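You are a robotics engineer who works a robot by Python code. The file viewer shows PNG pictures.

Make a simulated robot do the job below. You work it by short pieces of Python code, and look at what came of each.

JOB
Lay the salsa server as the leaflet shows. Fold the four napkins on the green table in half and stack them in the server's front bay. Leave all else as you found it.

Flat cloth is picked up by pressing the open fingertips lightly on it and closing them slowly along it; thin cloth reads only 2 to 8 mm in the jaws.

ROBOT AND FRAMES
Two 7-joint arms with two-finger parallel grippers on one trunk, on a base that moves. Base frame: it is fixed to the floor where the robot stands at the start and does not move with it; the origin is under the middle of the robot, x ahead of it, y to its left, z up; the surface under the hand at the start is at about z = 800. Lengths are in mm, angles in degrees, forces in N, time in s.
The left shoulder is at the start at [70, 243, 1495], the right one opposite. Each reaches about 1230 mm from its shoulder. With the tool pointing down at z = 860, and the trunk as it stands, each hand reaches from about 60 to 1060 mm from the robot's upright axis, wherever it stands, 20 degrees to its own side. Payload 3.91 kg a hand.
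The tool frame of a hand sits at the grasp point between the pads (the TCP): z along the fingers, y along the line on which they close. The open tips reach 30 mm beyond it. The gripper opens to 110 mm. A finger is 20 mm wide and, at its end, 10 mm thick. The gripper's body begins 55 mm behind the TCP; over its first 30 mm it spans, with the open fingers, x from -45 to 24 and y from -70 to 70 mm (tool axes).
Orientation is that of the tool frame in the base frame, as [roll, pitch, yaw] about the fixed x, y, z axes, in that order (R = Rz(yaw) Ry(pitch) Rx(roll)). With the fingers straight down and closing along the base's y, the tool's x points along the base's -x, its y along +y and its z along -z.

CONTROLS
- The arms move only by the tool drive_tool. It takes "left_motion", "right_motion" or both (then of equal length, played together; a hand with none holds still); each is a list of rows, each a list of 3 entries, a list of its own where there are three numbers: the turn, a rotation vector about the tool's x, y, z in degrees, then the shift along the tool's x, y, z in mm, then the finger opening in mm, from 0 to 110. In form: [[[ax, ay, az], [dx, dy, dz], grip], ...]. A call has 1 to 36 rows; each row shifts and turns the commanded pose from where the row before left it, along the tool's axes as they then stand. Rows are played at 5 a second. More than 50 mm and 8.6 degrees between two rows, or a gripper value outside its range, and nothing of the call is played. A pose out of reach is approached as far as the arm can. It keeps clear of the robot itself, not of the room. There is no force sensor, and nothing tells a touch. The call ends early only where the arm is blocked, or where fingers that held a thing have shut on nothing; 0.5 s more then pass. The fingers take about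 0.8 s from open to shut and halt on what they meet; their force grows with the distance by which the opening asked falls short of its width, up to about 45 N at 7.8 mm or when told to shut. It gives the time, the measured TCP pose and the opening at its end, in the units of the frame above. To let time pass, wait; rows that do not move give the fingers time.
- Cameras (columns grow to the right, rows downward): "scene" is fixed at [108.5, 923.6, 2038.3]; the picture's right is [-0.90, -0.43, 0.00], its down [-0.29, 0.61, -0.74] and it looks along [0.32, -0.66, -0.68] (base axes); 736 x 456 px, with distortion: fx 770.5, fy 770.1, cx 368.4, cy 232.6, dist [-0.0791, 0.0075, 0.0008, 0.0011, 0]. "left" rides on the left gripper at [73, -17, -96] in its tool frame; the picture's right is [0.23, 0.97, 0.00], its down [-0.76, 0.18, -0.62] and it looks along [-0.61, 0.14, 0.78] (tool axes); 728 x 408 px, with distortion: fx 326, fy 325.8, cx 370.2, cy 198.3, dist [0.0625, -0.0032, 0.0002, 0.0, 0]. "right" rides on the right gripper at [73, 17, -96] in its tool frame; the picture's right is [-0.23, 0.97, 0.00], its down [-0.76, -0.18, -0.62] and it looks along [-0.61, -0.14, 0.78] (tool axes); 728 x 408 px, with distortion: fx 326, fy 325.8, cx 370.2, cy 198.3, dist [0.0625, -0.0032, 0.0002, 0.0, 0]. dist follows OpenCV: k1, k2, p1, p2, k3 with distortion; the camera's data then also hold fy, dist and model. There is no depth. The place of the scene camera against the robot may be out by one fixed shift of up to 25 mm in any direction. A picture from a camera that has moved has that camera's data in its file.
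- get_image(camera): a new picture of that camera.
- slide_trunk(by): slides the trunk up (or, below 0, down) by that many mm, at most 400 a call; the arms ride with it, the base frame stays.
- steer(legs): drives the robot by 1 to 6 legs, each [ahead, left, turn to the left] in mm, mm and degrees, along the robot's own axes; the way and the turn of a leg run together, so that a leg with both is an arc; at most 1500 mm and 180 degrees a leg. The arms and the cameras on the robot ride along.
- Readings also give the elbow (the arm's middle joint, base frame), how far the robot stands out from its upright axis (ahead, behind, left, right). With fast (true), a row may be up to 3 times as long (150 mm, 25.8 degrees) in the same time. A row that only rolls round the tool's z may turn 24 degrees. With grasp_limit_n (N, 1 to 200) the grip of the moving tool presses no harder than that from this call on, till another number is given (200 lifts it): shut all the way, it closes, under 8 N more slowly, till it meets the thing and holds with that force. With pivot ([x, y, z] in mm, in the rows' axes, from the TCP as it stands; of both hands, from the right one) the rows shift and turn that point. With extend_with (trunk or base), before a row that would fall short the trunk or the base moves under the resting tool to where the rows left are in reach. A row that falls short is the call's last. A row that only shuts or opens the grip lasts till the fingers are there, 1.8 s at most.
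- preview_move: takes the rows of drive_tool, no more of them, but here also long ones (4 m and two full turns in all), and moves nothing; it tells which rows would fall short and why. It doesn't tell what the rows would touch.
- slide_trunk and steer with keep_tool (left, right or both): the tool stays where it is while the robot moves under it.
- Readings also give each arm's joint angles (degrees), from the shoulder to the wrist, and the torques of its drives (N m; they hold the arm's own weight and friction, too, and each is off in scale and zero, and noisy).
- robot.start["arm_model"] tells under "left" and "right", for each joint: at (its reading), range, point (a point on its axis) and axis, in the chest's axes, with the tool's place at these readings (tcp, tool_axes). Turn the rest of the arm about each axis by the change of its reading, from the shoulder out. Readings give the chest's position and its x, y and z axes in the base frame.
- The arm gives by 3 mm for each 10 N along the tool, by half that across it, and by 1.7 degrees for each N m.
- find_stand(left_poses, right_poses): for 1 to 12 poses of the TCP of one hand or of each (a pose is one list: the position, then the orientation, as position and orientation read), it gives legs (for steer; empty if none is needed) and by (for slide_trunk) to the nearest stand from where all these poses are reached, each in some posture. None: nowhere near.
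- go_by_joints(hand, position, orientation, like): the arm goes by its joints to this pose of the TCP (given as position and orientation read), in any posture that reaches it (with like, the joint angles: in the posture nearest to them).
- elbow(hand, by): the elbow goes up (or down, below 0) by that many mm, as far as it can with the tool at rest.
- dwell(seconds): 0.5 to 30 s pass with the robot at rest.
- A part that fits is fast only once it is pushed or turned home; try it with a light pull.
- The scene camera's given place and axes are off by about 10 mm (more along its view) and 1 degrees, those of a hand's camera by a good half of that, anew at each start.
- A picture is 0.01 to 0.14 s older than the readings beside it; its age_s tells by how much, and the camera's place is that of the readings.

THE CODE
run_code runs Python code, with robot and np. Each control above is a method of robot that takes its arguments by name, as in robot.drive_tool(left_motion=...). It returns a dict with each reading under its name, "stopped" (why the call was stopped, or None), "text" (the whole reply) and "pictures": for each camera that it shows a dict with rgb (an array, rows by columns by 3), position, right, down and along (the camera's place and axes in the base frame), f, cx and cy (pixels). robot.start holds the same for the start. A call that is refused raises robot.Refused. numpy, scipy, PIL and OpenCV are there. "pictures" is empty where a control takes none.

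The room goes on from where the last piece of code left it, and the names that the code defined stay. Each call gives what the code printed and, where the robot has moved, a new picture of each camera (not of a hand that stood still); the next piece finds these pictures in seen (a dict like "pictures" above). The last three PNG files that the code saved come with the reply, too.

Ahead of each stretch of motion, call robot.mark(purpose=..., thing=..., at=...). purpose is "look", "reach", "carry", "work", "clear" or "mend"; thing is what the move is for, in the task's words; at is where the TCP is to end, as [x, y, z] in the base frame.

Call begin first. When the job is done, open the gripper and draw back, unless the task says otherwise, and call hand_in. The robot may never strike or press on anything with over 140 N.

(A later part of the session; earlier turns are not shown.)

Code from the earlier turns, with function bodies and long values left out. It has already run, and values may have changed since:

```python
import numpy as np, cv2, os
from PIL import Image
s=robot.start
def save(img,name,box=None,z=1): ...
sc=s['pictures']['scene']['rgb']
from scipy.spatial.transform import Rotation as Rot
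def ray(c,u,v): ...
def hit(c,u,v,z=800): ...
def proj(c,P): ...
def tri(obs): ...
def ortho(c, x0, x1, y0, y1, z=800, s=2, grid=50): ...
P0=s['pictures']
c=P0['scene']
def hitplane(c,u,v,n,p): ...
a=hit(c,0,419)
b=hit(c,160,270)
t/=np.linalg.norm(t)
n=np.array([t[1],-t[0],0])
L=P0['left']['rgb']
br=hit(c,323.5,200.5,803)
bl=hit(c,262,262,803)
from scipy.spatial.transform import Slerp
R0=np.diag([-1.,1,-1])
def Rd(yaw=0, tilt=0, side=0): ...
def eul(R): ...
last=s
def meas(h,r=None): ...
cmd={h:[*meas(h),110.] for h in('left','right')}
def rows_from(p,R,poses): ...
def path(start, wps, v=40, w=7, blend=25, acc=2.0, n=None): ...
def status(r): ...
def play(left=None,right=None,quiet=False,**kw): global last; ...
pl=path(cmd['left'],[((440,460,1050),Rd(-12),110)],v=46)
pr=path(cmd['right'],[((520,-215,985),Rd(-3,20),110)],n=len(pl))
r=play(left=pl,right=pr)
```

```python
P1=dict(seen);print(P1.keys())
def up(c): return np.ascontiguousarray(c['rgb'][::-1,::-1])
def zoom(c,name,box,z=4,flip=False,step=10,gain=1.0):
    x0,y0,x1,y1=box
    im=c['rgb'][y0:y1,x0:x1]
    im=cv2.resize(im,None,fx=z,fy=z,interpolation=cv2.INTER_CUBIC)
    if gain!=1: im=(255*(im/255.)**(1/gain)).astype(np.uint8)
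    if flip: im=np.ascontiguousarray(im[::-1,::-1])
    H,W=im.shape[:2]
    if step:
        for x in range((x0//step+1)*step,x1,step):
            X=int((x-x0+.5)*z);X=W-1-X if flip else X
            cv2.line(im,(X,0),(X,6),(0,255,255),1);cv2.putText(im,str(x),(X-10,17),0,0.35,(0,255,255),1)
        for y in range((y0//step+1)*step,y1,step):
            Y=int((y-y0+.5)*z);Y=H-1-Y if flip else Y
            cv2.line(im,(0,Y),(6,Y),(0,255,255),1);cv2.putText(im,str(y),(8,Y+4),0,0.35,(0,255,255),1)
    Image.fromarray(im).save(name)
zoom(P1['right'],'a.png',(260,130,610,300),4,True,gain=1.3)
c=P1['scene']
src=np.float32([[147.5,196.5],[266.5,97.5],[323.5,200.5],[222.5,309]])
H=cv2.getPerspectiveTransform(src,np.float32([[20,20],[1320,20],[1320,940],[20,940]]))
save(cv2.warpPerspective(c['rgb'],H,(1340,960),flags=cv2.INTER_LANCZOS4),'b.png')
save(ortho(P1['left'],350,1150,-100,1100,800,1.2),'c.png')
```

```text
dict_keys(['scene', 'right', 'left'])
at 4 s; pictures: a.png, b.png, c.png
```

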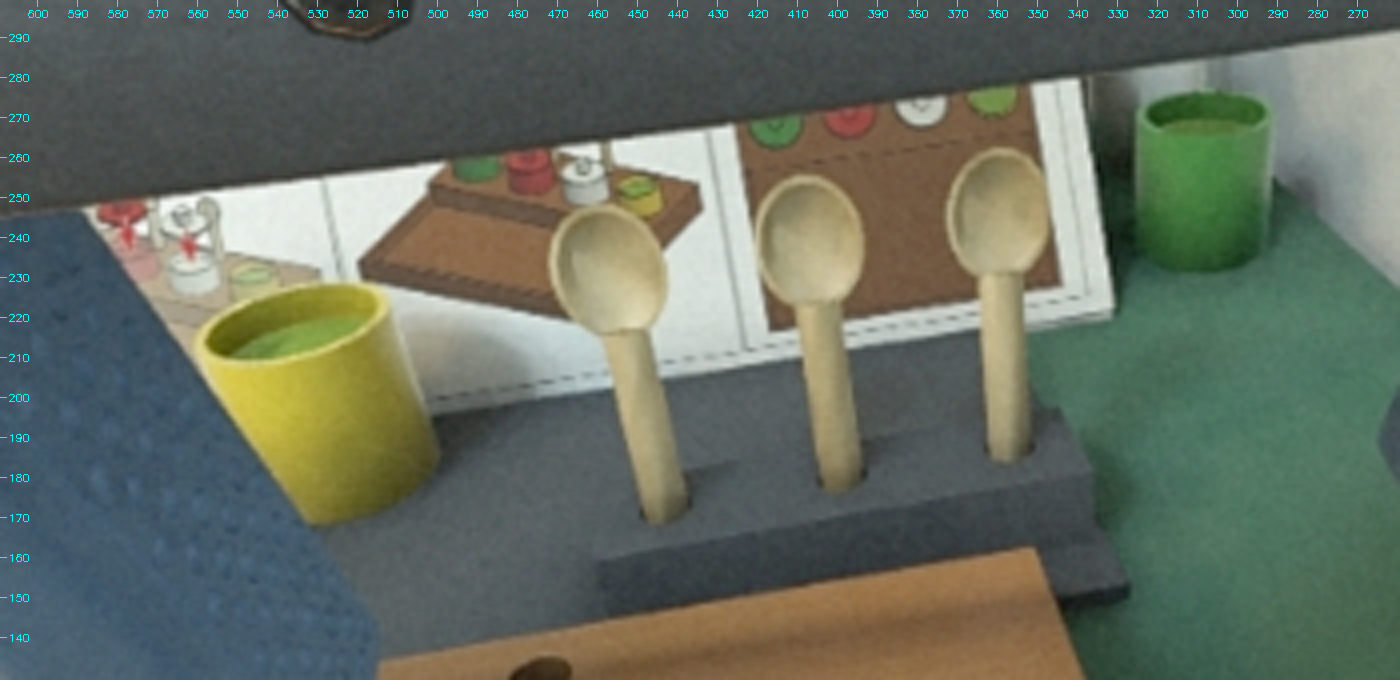

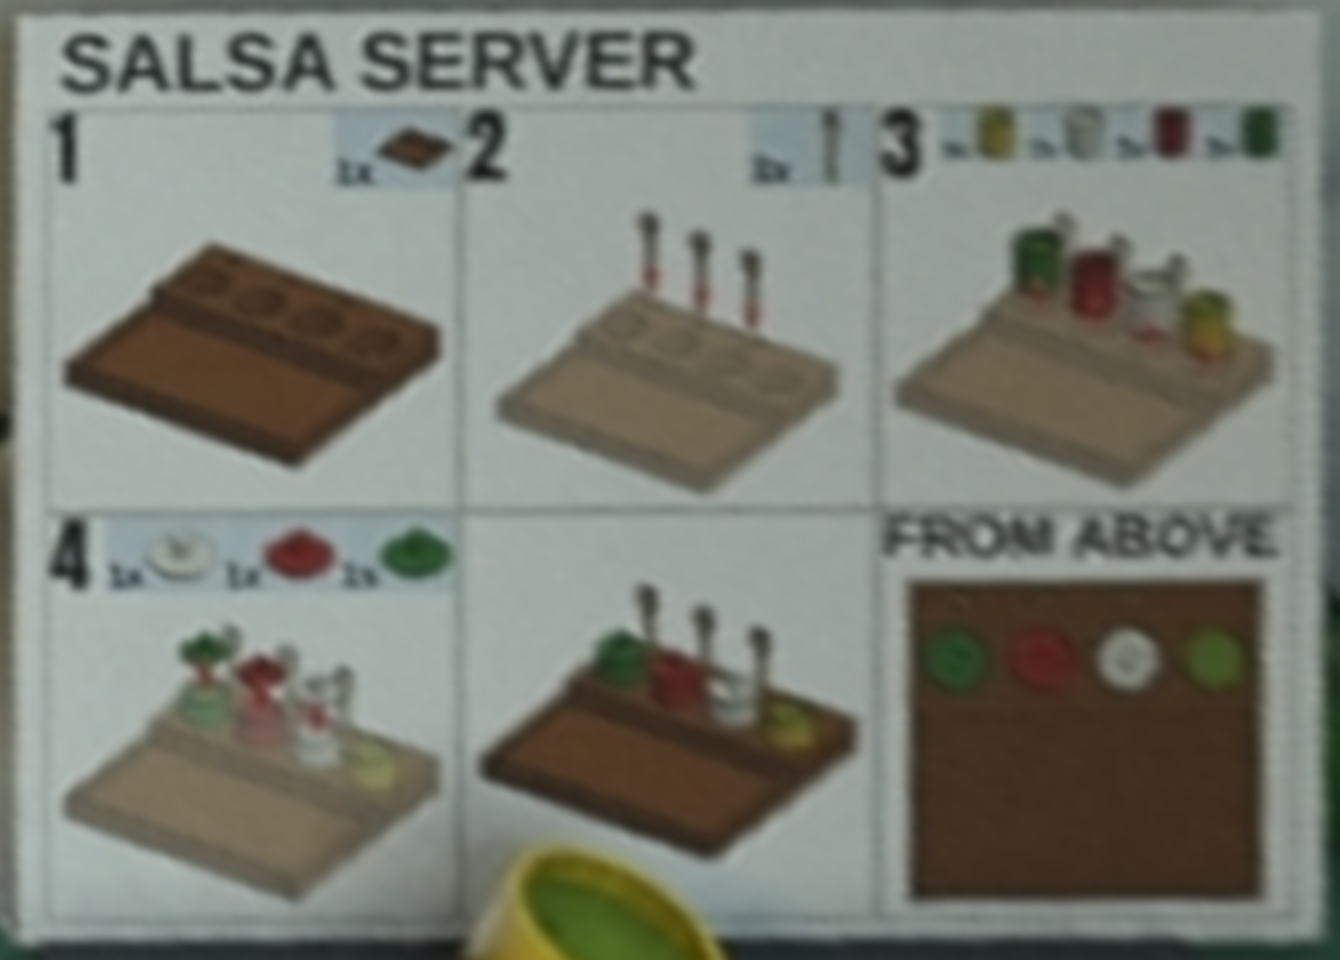

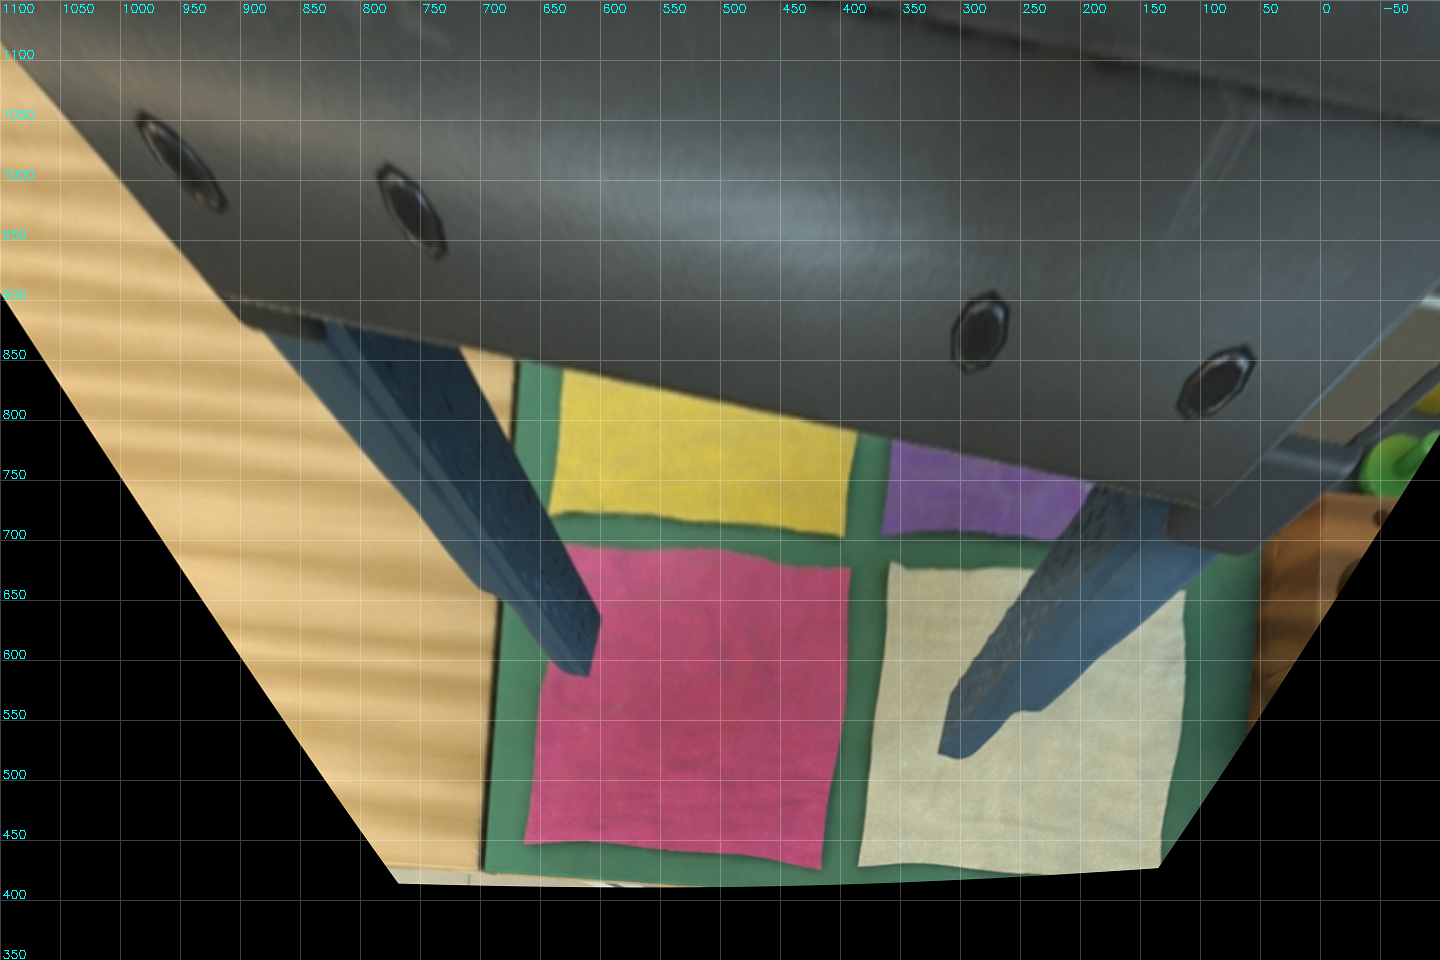

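```python
cr=P1['right']
zoom(cr,'a.png',(275,220,350,295),12,True,gain=1.5)
zoom(P1['scene'],'b.png',(280,135,355,210),12,False,gain=1.8)
for P in [(1025,-485,800),(1025,-485,900),(1030,-400,800),(1030,-350,800),(950,-420,800),(950,-420,865),(886,-407,800),(886,-407,865)]:
    print(P,proj(cr,P),proj(P1['scene'],P))
print(hit(cr,308.5,232,800),hit(cr,331,220,803),hit(cr,291,254,800))
print('green rim',tri([(cr,308.3,271.5),(P1['scene'],317.5,166)]))
zoom(P1['scene'],'c.png',(280,180,440,360),6,False,gain=1.5)
```

```text
(1025, -485, 800) [[304.  268.2]] [[287.3 152.6]]
(1025, -485, 900) [[302.2 318.2]] [[284.6 121.6]]
(1030, -400, 800) [[343.1 262. ]] [[269.3 169.6]]
(1030, -350, 800) [[366.3 257.8]] [[259.3 180.4]]
(950, -420, 800) [[318.9 249.7]] [[299.7 173.5]]
(950, -420, 865) [[318.6 283.9]] [[298.2 153.4]]
(886, -407, 800) [[311.2 234.7]] [[319.1 183. ]]
(886, -407, 865) [[310.4 271.5]] [[318.  162.8]]
[ 874.6 -406.9  800. ] [ 845.3 -355.4  803. ] [ 945.5 -474.6  800. ]
green rim (array([ 886.1, -407.3,  860.6]), [5.0, 5.0])
at 4 s; pictures: a.png, b.png, c.png
```

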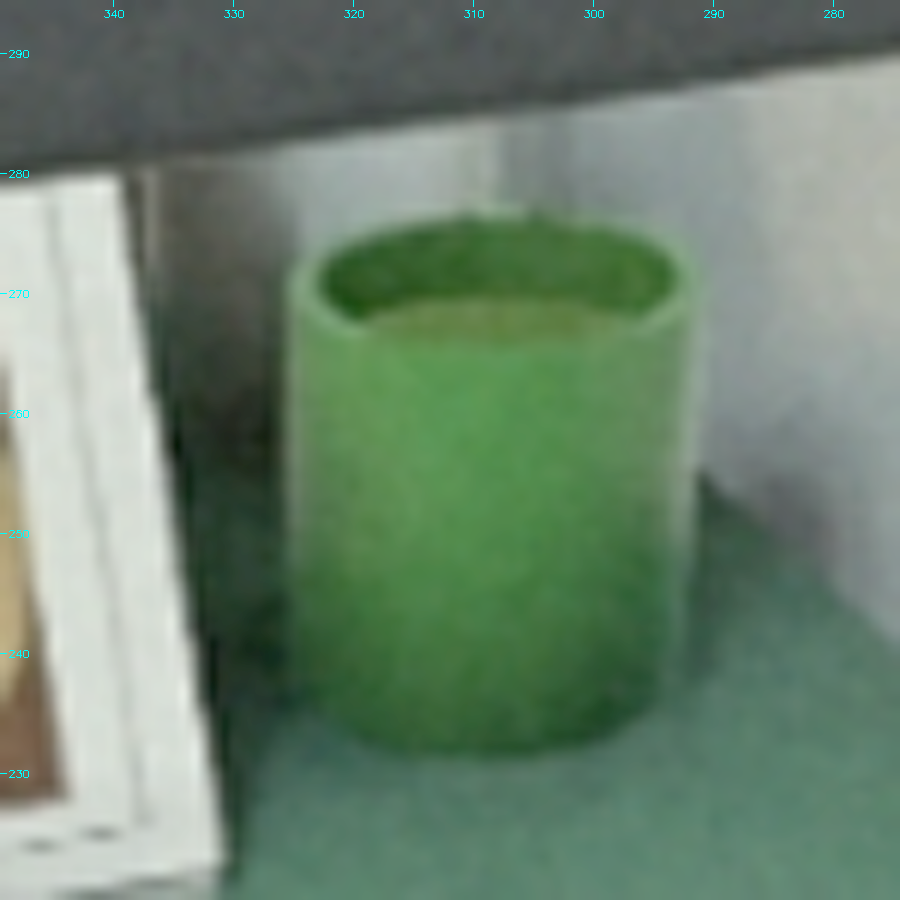

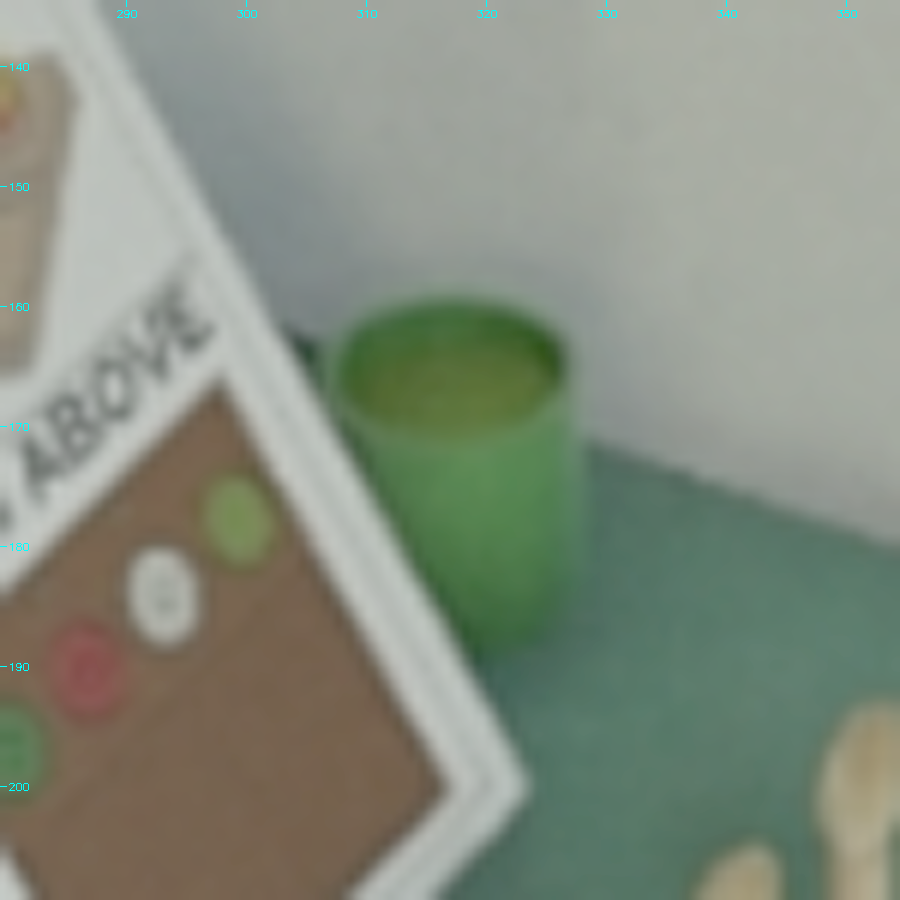

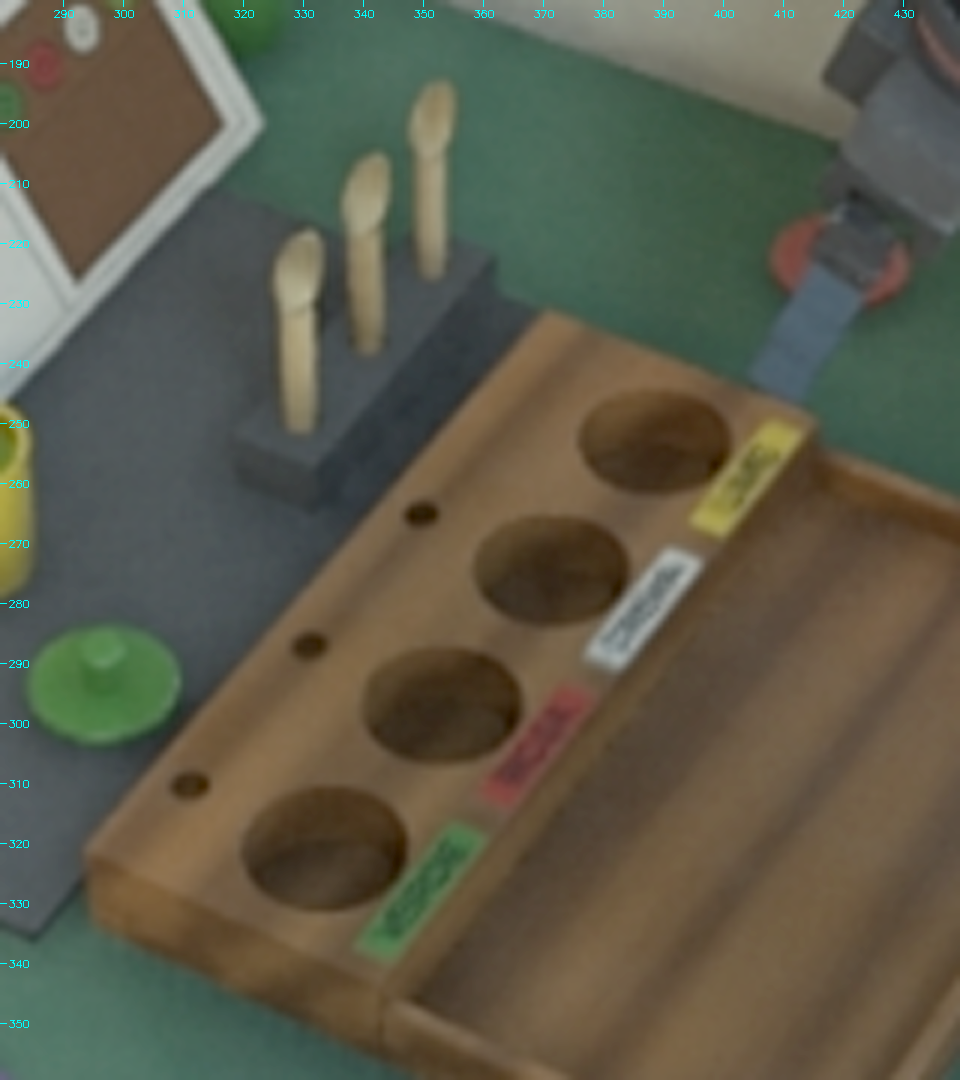

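```python
def toolcam(c,p,R):
    d=dict(c);d['position']=R.T@(np.array(c['position'])-p)
    for k in('right','down','along'): d[k]=R.T@np.array(c[k])
    return d
np.set_printoptions(precision=3,suppress=True)
for h in('right','left'):
  for PP,rr in((P0,s),(P1,last)):
    tc=toolcam(PP[h],*meas(h,rr));print(h,tc['position'],tc['right'],tc['down'],tc['along'])
np.set_printoptions(precision=1,suppress=True)
def overlay(c,pts,col=(255,0,0)):
    return pts
def zoomp(c,name,box,z,pts,flip=False,gain=1.4,step=10,lines=()):
    zoom(c,name,box,z,flip,step,gain)
    im=np.array(Image.open(name));H,W=im.shape[:2]
    def T(uv):
        X=(uv[0]-box[0]+.5)*z-.5;Y=(uv[1]-box[1]+.5)*z-.5
        return (W-1-X,H-1-Y) if flip else (X,Y)
    for uv in pts:
        X,Y=T(uv);cv2.circle(im,(int(round(X)),int(round(Y))),2,(255,0,0),-1)
    for ln in lines:
        q=np.array([T(uv) for uv in ln]);cv2.polylines(im,[np.round(q*8).astype(np.int32)],False,(255,40,40),1,cv2.LINE_AA,3)
    Image.fromarray(im).save(name)
tc=toolcam(P1['right'],*meas('right'))
F=[(x,y,z) for x in(-10,10) for y in(-55,-65,55,65) for z in(30,0)]
zoomp(P1['right'],'a.png',(160,130,290,260),7,proj(tc,F))
zoomp(P1['right'],'b.png',(495,75,625,205),7,proj(tc,F))
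zoom(P1['right'],'c.png',(295,0,728,175),3,gain=1.4,step=20)
```

```text
right [ 72.73   17.107 -95.23 ] [-0.227  0.974 -0.001] [-0.762 -0.178 -0.622] [-0.606 -0.141  0.783]
right [ 72.937  17.031 -95.293] [-0.228  0.974 -0.001] [-0.762 -0.179 -0.622] [-0.606 -0.141  0.783]
left [ 72.167 -17.167 -95.744] [ 0.227  0.974 -0.001] [-0.762  0.176 -0.623] [-0.607  0.142  0.782]
left [ 72.01  -17.013 -95.752] [ 0.227  0.974 -0.   ] [-0.762  0.177 -0.623] [-0.607  0.141  0.782]
at 4 s; pictures: a.png, b.png, c.png
```

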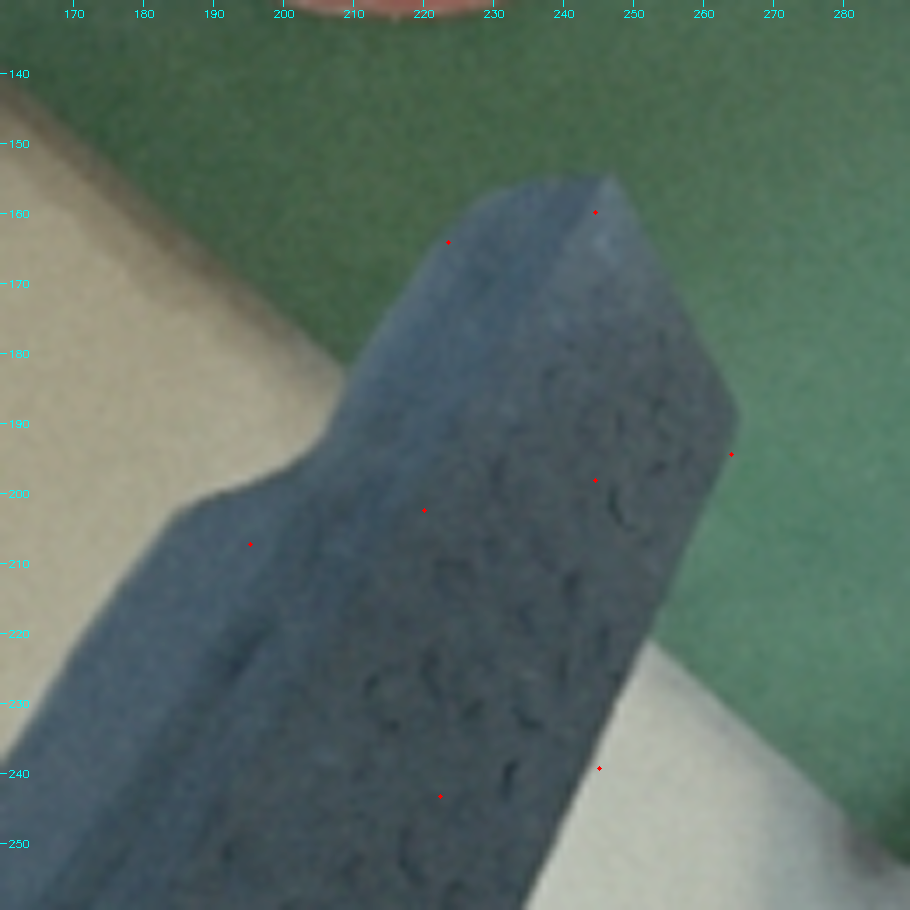

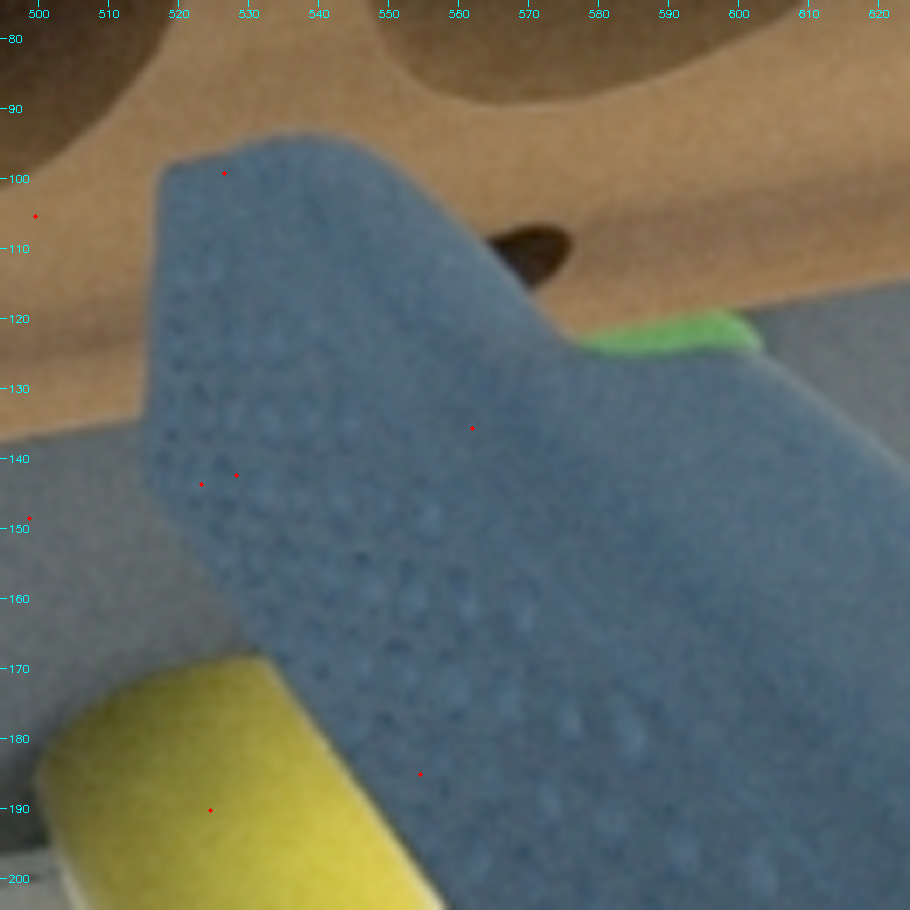

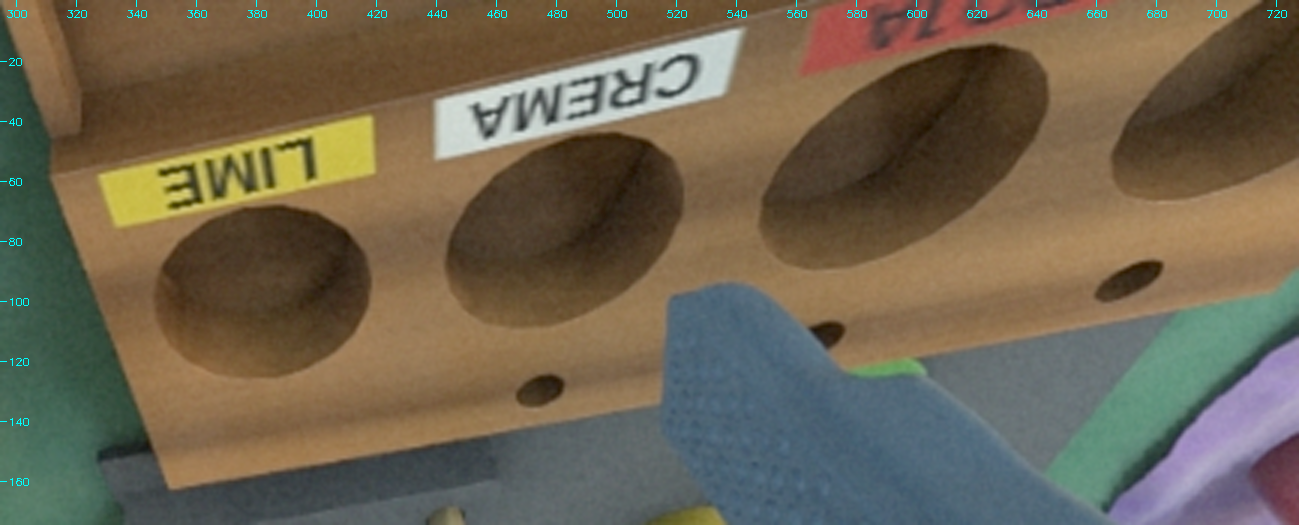

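```python
from scipy.optimize import least_squares
from scipy.ndimage import map_coordinates, gaussian_filter
IM={'s0':P0['scene'],'s1':P1['scene'],'r0':P0['right'],'r1':P1['right'],'l0':P0['left'],'l1':P1['left']}
def circ(c,cen,r,n=120):
    a=np.linspace(0,2*np.pi,n);return proj(c,np.array(cen)+r*np.stack([np.cos(a),np.sin(a),0*a],1))
def fitcircle(c,cen,r,search=3.0,arc=(0,360),it=3,n=72,sign=0,fixr=False):
    img=gaussian_filter(c['rgb'].astype(float),(0.6,0.6,0));cen=np.array(cen,float)
    for k in range(it):
        a=np.radians(np.linspace(arc[0],arc[1],n,endpoint=False));e=np.stack([np.cos(a),np.sin(a),0*a],1)
        uv=proj(c,cen+r*e);tn=proj(c,cen+r*np.stack([np.cos(a+.01),np.sin(a+.01),0*a],1))-uv
        nn=np.stack([tn[:,1],-tn[:,0]],1);nn/=np.linalg.norm(nn,axis=1)[:,None]
        nn*=np.sign(np.sum(nn*(proj(c,cen+(r+.5)*e)-uv),1))[:,None]
        ss=np.arange(-search,search+.01,0.1);pts=[]
        for q,d in zip(uv,nn):
            X=q[None]+ss[:,None]*d[None]
            if X[:,0].min()<1 or X[:,1].min()<1 or X[:,0].max()>img.shape[1]-2 or X[:,1].max()>img.shape[0]-2: continue
            f=lambda X:np.stack([map_coordinates(img[...,j],[X[:,1],X[:,0]],order=1) for j in range(3)],1)
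            g=f(X+.7*d)-f(X-.7*d)
            sc_=np.linalg.norm(g,axis=1) if sign==0 else sign*g.sum(1)
            j=np.argmax(sc_)
            if 0<j<len(ss)-1: pts.append(hit(c,*X[j],cen[2])[:2])
        pts=np.array(pts)
        f=least_squares(lambda x:np.linalg.norm(pts-x[:2],axis=1)-(r if fixr else x[2]),[cen[0],cen[1],r],loss='cauchy',f_scale=0.4)
        cen[:2]=f.x[:2]
        if not fixr: r=f.x[2]
        search=max(search*0.7,1.5)
    return cen,r,proj(c,cen)[0],float(np.median(abs(f.fun)))
OBS=[]
def addc(key,name,uv,r,z,sig=0.35,**kw):
    c=IM[key];cen,rr,q,res=fitcircle(c,hit(c,*uv,z),r,**kw);print(key,name,cen,round(rr,2),q,round(res,2))
    OBS[:]=[o for o in OBS if o[:2]!=(key,name)]
    OBS.append((key,name,q[0],q[1],sig));return circ(c,cen,rr)
ls=[addc('s1',n,uv,r,840,sign=1) for n,uv,r in[('W1',(333.7,321),28),('W2',(353.2,297),28),('W3',(371.3,274.5),28),('W4',(388.6,253),28),('H1',(311,310.3),7),('H2',(331,287),7),('H3',(349.7,265),7)]]
zoomp(IM['s1'],'a.png',(280,220,440,360),6,[],lines=ls)
ls=[addc('r1',n,uv,r,840,sign=1,search=4) for n,uv,r in[('W2',(591,56),27),('W3',(481,79),27),('W4',(382,99),27),('H1',(670.7,93),6.5),('H3',(474.5,129.7),6.5)]]
zoomp(IM['r1'],'b.png',(295,0,728,175),3,[],lines=ls,step=20)
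zoom(IM['l1'],'c.png',(200,95,520,215),4,gain=1.4)
```

```text
s1 W1 [620.7  18.6 840. ] 28.58 [333.8 320.9] 0.33
s1 W2 [614.6 -58.2 840. ] 28.62 [353.2 297. ] 0.23
s1 W3 [ 608.  -134.6  840. ] 28.71 [371.5 274.5] 0.34
s1 W4 [ 601.9 -211.4  840. ] 28.67 [388.8 253.2] 0.28
s1 H1 [676.1  13.5 840. ] 6.45 [311.2 310.5] 0.19
s1 H2 [669.6 -63.1 840. ] 6.38 [331.1 287.2] 0.28
s1 H3 [ 663.4 -139.6  840. ] 6.4 [349.7 265.3] 0.23
r1 W2 [619.7 -58.6 840. ] 30.18 [592.8  56. ] 0.19
r1 W3 [ 612.3 -138.4  840. ] 29.98 [481.4  79.6] 0.15
r1 W4 [ 604.9 -217.7  840. ] 29.76 [382.1  99.7] 0.16
r1 H1 [685.2  17.5 840. ] 7.29 [670.6  93.3] 0.12
r1 H3 [ 669.8 -143.3  840. ] 7.29 [474.6 129.9] 0.1
at 4 s; pictures: a.png, b.png, c.png
```

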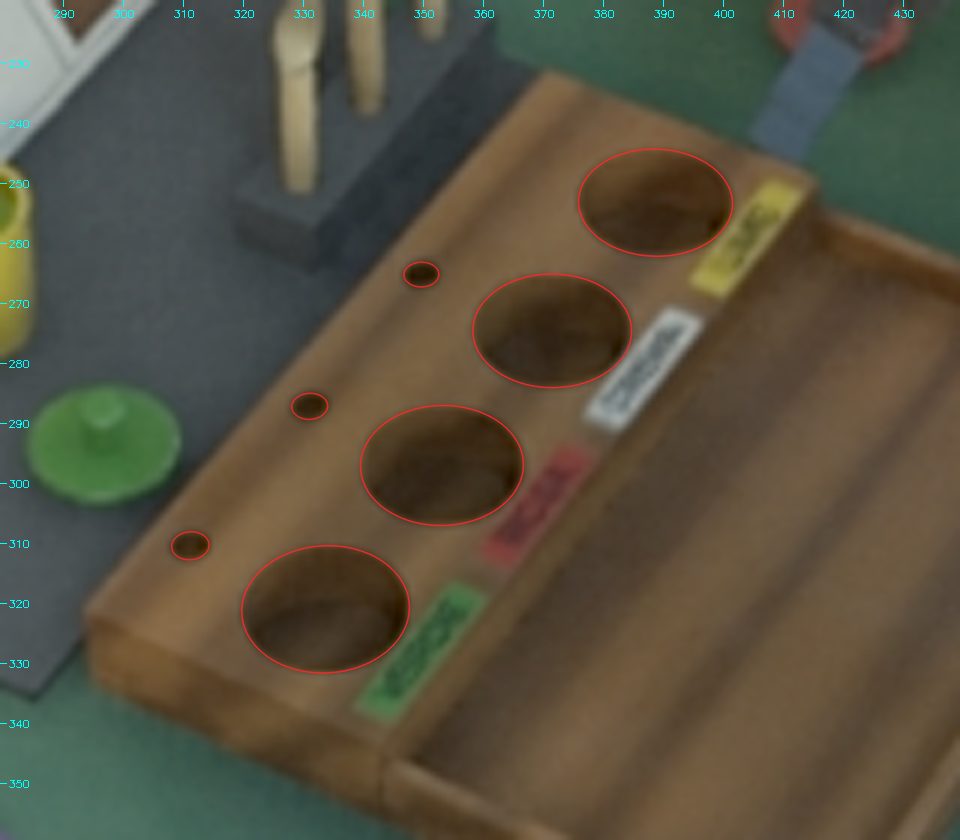

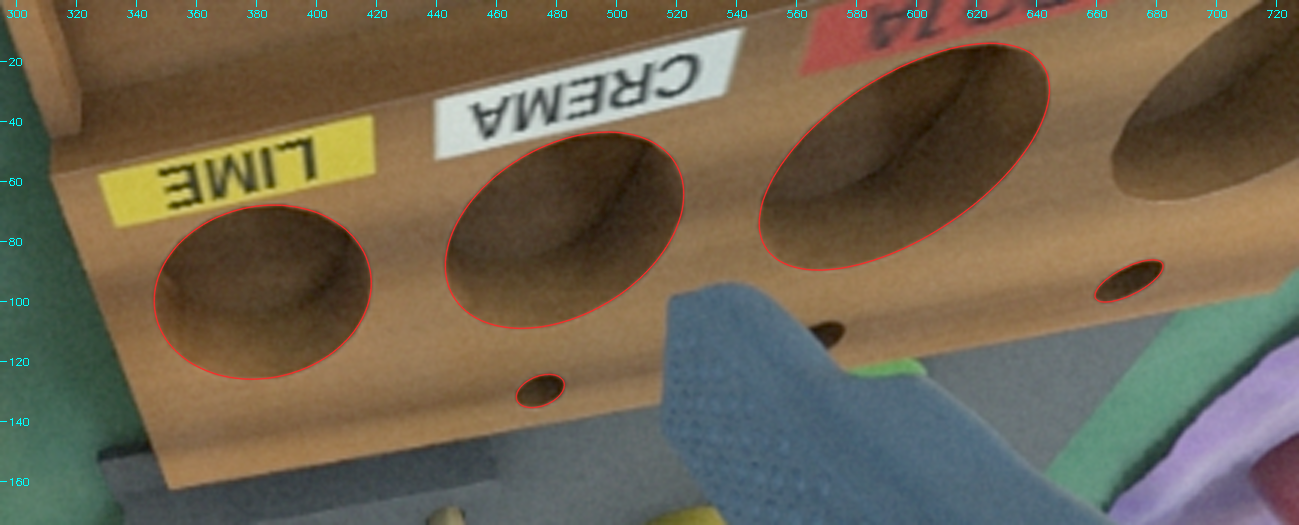

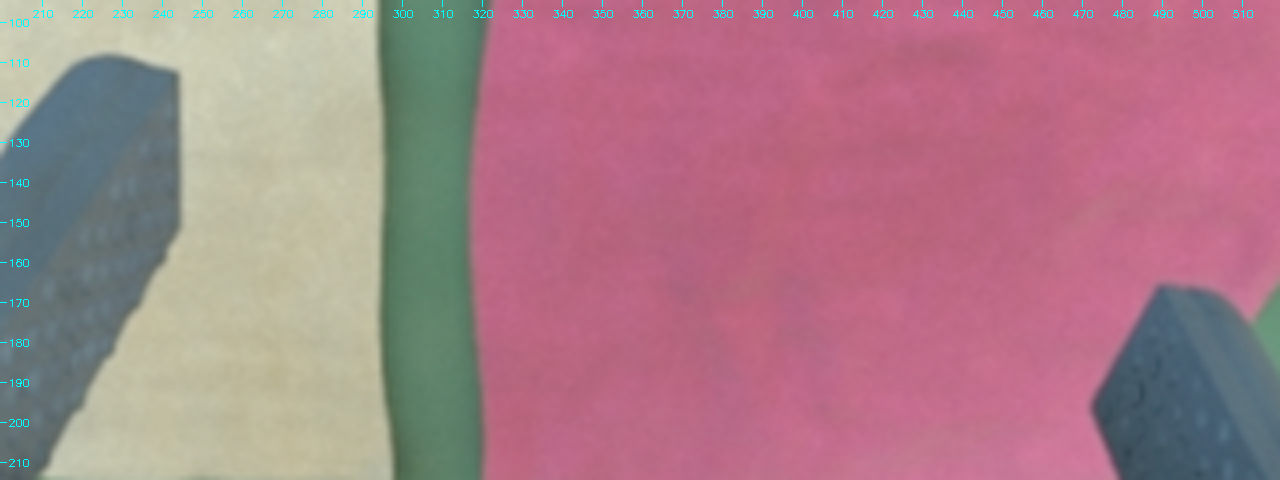

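```python
def montage(items,name,R=12,z=9,cols=6,gain=1.4):
    tiles=[]
    for key,nm,u,v in [i[:4] for i in items]:
        c=IM[key];S=2*R*z
        M=np.float32([[1/z,0,u-R],[0,1/z,v-R]])
        t=cv2.warpAffine(c['rgb'],M,(S,S),flags=cv2.INTER_CUBIC|cv2.WARP_INVERSE_MAP)
        t=t.astype(float);lo,hi=np.percentile(t,1),np.percentile(t,99);t=np.clip((t-lo)/(hi-lo+1)*230+15,0,255).astype(np.uint8)
        m=S//2
        for a,b in(((m-25,m),(m-6,m)),((m+6,m),(m+25,m)),((m,m-25),(m,m-6)),((m,m+6),(m,m+25))): cv2.line(t,a,b,(255,0,0),1)
        cv2.putText(t,f'{key} {nm} {u:.1f},{v:.1f}',(2,12),0,0.42,(0,255,255),1);t[:,-1]=0;t[-1]=0
        tiles.append(t)
    while len(tiles)%cols: tiles.append(tiles[0]*0)
    Image.fromarray(np.vstack([np.hstack(tiles[i:i+cols]) for i in range(0,len(tiles),cols)])).save(name)
pts=[('r0','Tfr',162,101),('s1','Tfr',522,240),('r0','Sfr',407.5,93),('s1','Sfr',483.5,281),('r1','Sbr',351,162.5),('s1','Sbr',370.5,231),
('r1','Smr',311.5,58),('s1','Smr',415.5,249),('r1','Lbr',331,222),('s1','Lbr',323.5,200.3),('r1','Mfr',327.5,151),('s1','Mfl',285.5,336),
('l0','Pnl',633,33),('l1','Pnl',305,232),('s1','Pnl',208,451),('l0','Pfl',462,261),('s1','Pfl',110,391),('l0','Pfr',243,210),
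('l0','Ynr',679,41),('l1','Ynr',326,231),('l0','Yfr',485,261),('s1','Yfr',100,407),('l1','Bfl',298,218),('s1','Pnr',282,361),
('r1','F1',246.8,154.6),('r1','F2',265,189),('r1','F3',517.5,98),('r1','F4',515,144),('l1','F1',244,112.5),('l1','F2',244.5,151.5),('l1','F3',489.5,165.3),('l1','F4',472,196)]
montage(pts,'a.png')
ls=[addc('r1','RL',(207,108),28,805,search=4,arc=(90,330)),addc('s0','RL',(420,223.5),28,805),addc('r0','RL',(324,282),28,805,arc=(110,250),search=4)]
zoomp(IM['r1'],'b.png',(160,70,260,150),6,[],lines=ls[:1])
zoomp(IM['s0'],'c.png',(400,205,440,240),12,[],lines=ls[1:2])
```

```text
r1 RL [ 595.7 -379.7  805. ] 28.68 [208.8 110.6] 0.21
s0 RL [ 593.4 -372.   805. ] 27.3 [419.5 222.7] 0.41
r0 RL [ 603.3 -382.   805. ] 29.71 [325.  285.5] 0.27
at 4 s; pictures: a.png, b.png, c.png
```

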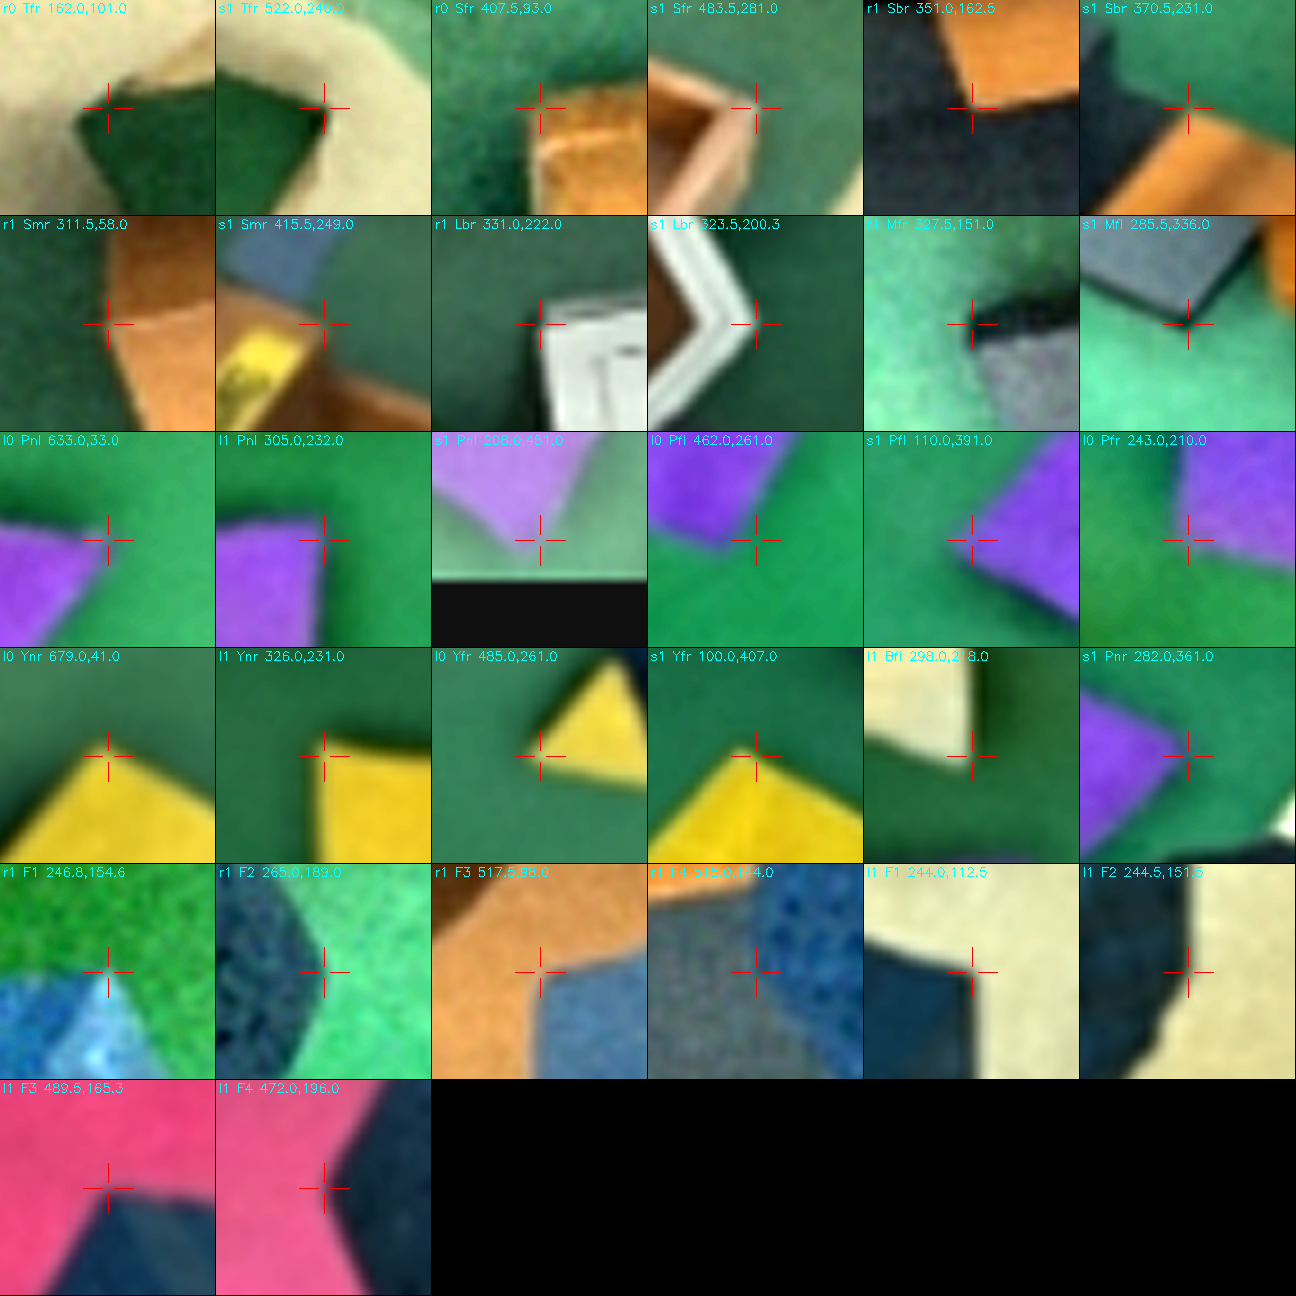

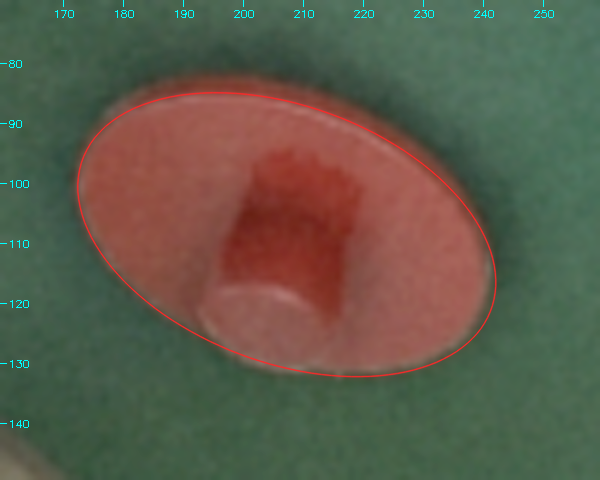

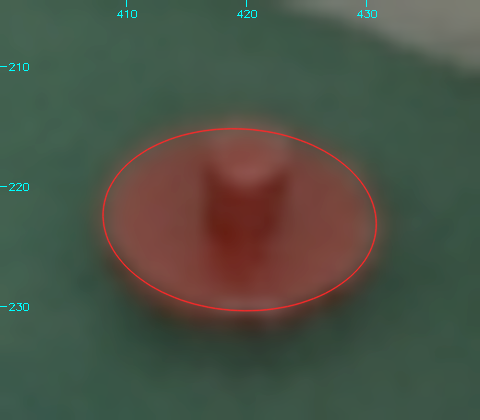

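```python
def addp(L,sig=0.7):
    for k,n,u,v in L:
        OBS[:]=[o for o in OBS if o[:2]!=(k,n)];OBS.append((k,n,u,v,sig))
addp([('r0','Tfr',158.3,102.5),('s1','Tfr',522.3,240.5),('r0','Sfr',406.8,97),('s1','Sfr',483.5,280.7),('r1','Sbr',350.8,163),('s1','Sbr',370.7,231.2),('r1','Smr',311,58),('s1','Smr',415.5,248.7),('r1','Lbr',331,222),('s1','Lbr',323.7,200.3),
('l0','Pnl',633,33),('l1','Pnl',304.8,229.7),('s1','Pnl',206.5,453),('l0','Pfl',458.5,262),('s1','Pfl',107,391),('l0','Ynr',678.3,39),('l1','Ynr',325.2,229),('l0','Yfr',483.3,261.7),('s1','Yfr',98,405.7)])
addp([('r1','RL',208.8,110.6),('s0','RL',419.5,222.7),('r0','RL',325,285.5)],1.0)
FOBS=[('r',(10,-1),109.9,246.8,154.6),('r',(-10,-1),109.9,265,189),('r',(10,1),109.9,517.3,98.2),('r',(-10,1),109.9,514.7,144),
('l',(10,-1),109.9,244.2,112.5),('l',(-10,-1),109.9,244.5,151.5),('l',(10,1),109.9,489.3,165.3),('l',(-10,1),109.9,472,196)]
def nominal(h):
    sg=1 if h=='r' else -1;c=dict(IM[h+'0']);c['position']=np.array([72.5,17.07*sg,-95.5])
    c['right']=np.array([-0.2273*sg,0.9738,0]);c['down']=np.array([-0.7622,-0.1778*sg,-0.6225]);c['along']=np.array([-0.6062,-0.1414*sg,0.7826]);return c
CAL={k:np.zeros(6) for k in 'slr'}
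def corr(c,x):
    M=np.stack([c['right'],c['down'],c['along']],1);d=dict(c)
    d['position']=np.array(c['position'])+M@x[:3];M=M@Rot.from_rotvec(x[3:],degrees=True).as_matrix()
    d['right'],d['down'],d['along']=M.T;return d
def C(k): return corr(IM[k],CAL[k[0]])
ZT={'Tfr':0,'Pnl':2,'Pfl':2,'Ynr':2,'Yfr':2}
TOP=['W1','W2','W3','W4','H1','H2','H3','Sbr','Smr']
PT={}
def ba(verbose=True):
    global PT,GEO
    names=sorted({o[1] for o in OBS});ix={n:i for i,n in enumerate(names)}
    keys=sorted({o[0] for o in OBS if o[0][0]!='s'})
    X0=[]
    for n in names:
        if n in PT: X0.append(PT[n]);continue
        ob=[(C(o[0]),o[2],o[3]) for o in OBS if o[1]==n]
        X0.append(tri(ob)[0] if len(ob)>1 else hit(*ob[0],840))
    x0=np.concatenate([CAL['s'],CAL['l'],CAL['r'],[800,840,0,0,0],[620,18,-4.5,77,56],np.zeros(6*len(keys)),np.ravel(X0)])
    o0=28+6*len(keys)
    def res(x,det=False):
        cal={'s':x[:6],'l':x[6:12],'r':x[12:18]};zt,zs,fx,fy,fz=x[18:23];sx,sy,sa,sp,sh=x[23:28];X=x[o0:].reshape(-1,3)
        pv={k:x[28+6*i:34+6*i] for i,k in enumerate(keys)}
        cams={k:corr(IM[k],cal[k[0]]+pv.get(k,0)) for k in {o[0] for o in OBS}}
        r=[(proj(cams[k],X[ix[n]])[0]-(u,v))/sg for k,n,u,v,sg in OBS]
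        r+=[(proj(corr(nominal(h),cal[h]),(a[0]+np.sign(a[0])*fx,a[1]*(g/2+fy),30+fz))[0]-(u,v))/0.7 for h,a,g,u,v in FOBS]
        if det: return r
        r+=[cal['s']/[12,12,18,1,1,1],cal['l']/[5,5,7,.6,.6,.6],cal['r']/[5,5,7,.6,.6,.6],[(zt-800)/3,fx/.7,fy/.5,fz/.7]]
        r+=[pv[k]/[.4,.4,.4,.08,.08,.08] for k in keys]
        r+=[[(X[ix[n],2]-zt-dz)/1.5] for n,dz in ZT.items() if n in ix]
        r+=[[(X[ix[n],2]-zs)/0.1] for n in TOP if n in ix]
        ex=np.array([np.cos(np.radians(sa)),np.sin(np.radians(sa))]);ey=np.array([-ex[1],ex[0]])
        for n in names:
            if n[0] in'WH' and n[1:].isdigit(): r.append((X[ix[n],:2]-(np.array([sx,sy])-ey*sp*(int(n[1])-1)+ex*sh*(n[0]=='H')))/0.1)
        return np.concatenate([np.ravel(q) for q in r])
    f=least_squares(res,x0,loss='soft_l1',f_scale=2)
    x=f.x;CAL.update(s=x[:6],l=x[6:12],r=x[12:18]);PT={n:x[o0:].reshape(-1,3)[i] for n,i in ix.items()};GEO=x[18:28]
    sd=np.sqrt(np.diag(np.linalg.pinv(f.jac.T@f.jac)))
    with np.printoptions(precision=2):
        for i,k in enumerate('slr'): print(k,CAL[k],'+-',sd[6*i:6*i+6])
        print('zt,zs,f,server',x[18:28],sd[18:28])
    if verbose:
        for n,i in ix.items(): print(n,PT[n],sd[o0+3*i:o0+3*i+3])
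    rr=res(x,True);print('big',[(o[:2],q) for o,q in zip(OBS+FOBS,rr) if np.linalg.norm(q)>2])
ba()
```

```text
s [ -0.7  -11.65 -20.04  -0.1    0.06  -0.26] +- [8.53 9.05 5.91 0.3  0.28 0.18]
l [-0.67 -2.14 -5.96 -0.25  0.52 -0.22] +- [1.31 0.92 1.38 0.28 0.43 0.17]
r [-3.23  1.75  6.62  0.3  -0.03 -0.64] +- [0.67 0.9  1.28 0.31 0.23 0.12]
zt,zs,f,server [800.12 840.18  -0.47   0.29  -0.16 623.84  10.74  -4.55  78.03  56.02] [1.75 1.57 0.15 0.48 0.68 1.38 1.28 0.2  0.36 0.45]
H1 [679.7   6.3 840.2] [1.5 1.3 1.6]
H2 [673.5 -71.5 840.2] [1.5 1.1 1.6]
H3 [ 667.3 -149.3  840.2] [1.5 0.9 1.6]
Lbr [ 846.8 -358.5  803.9] [3.8 2.6 3.3]
Pfl [957.  348.  804.8] [2.4 2.4 2.4]
Pnl [704.1 370.  800.6] [1.5 2.2 1.7]
RL [ 594.8 -379.8  810.2] [2.6 2.3 3.4]
Sbr [ 674.  -271.5  840.2] [2.  1.3 1.6]
Sfr [ 380.1 -248.1  824.2] [2.  0.8 4.3]
Smr [ 554.3 -261.6  840.2] [1.3 0.9 1.6]
Tfr [ 352.5 -441.8  800. ] [1.4 2.  2.3]
W1 [623.8  10.7 840.2] [1.4 1.3 1.6]
W2 [617.7 -67.1 840.2] [1.3 1.  1.6]
W3 [ 611.5 -144.8  840.2] [1.3 0.8 1.6]
W4 [ 605.3 -222.6  840.2] [1.4 0.7 1.6]
Yfr [953.6 379.4 801.3] [2.3 2.6 2.1]
Ynr [701.2 400.9 802.4] [1.6 2.4 1.7]
big [(('s1', 'Sfr'), array([2.9, 2. ]))]
at 4 s; pictures: none, as the robot has not moved
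```

```python
zoom(IM['r1'],'a.png',(325,140,485,270),8,True,gain=1.4)
zoom(IM['s1'],'b.png',(310,185,370,270),12,False,gain=1.4,step=5)
zoom(IM['s1'],'c.png',(165,235,325,365),7,False,gain=1.4)
```

```text
at 4 s; pictures: a.png, b.png, c.png
```

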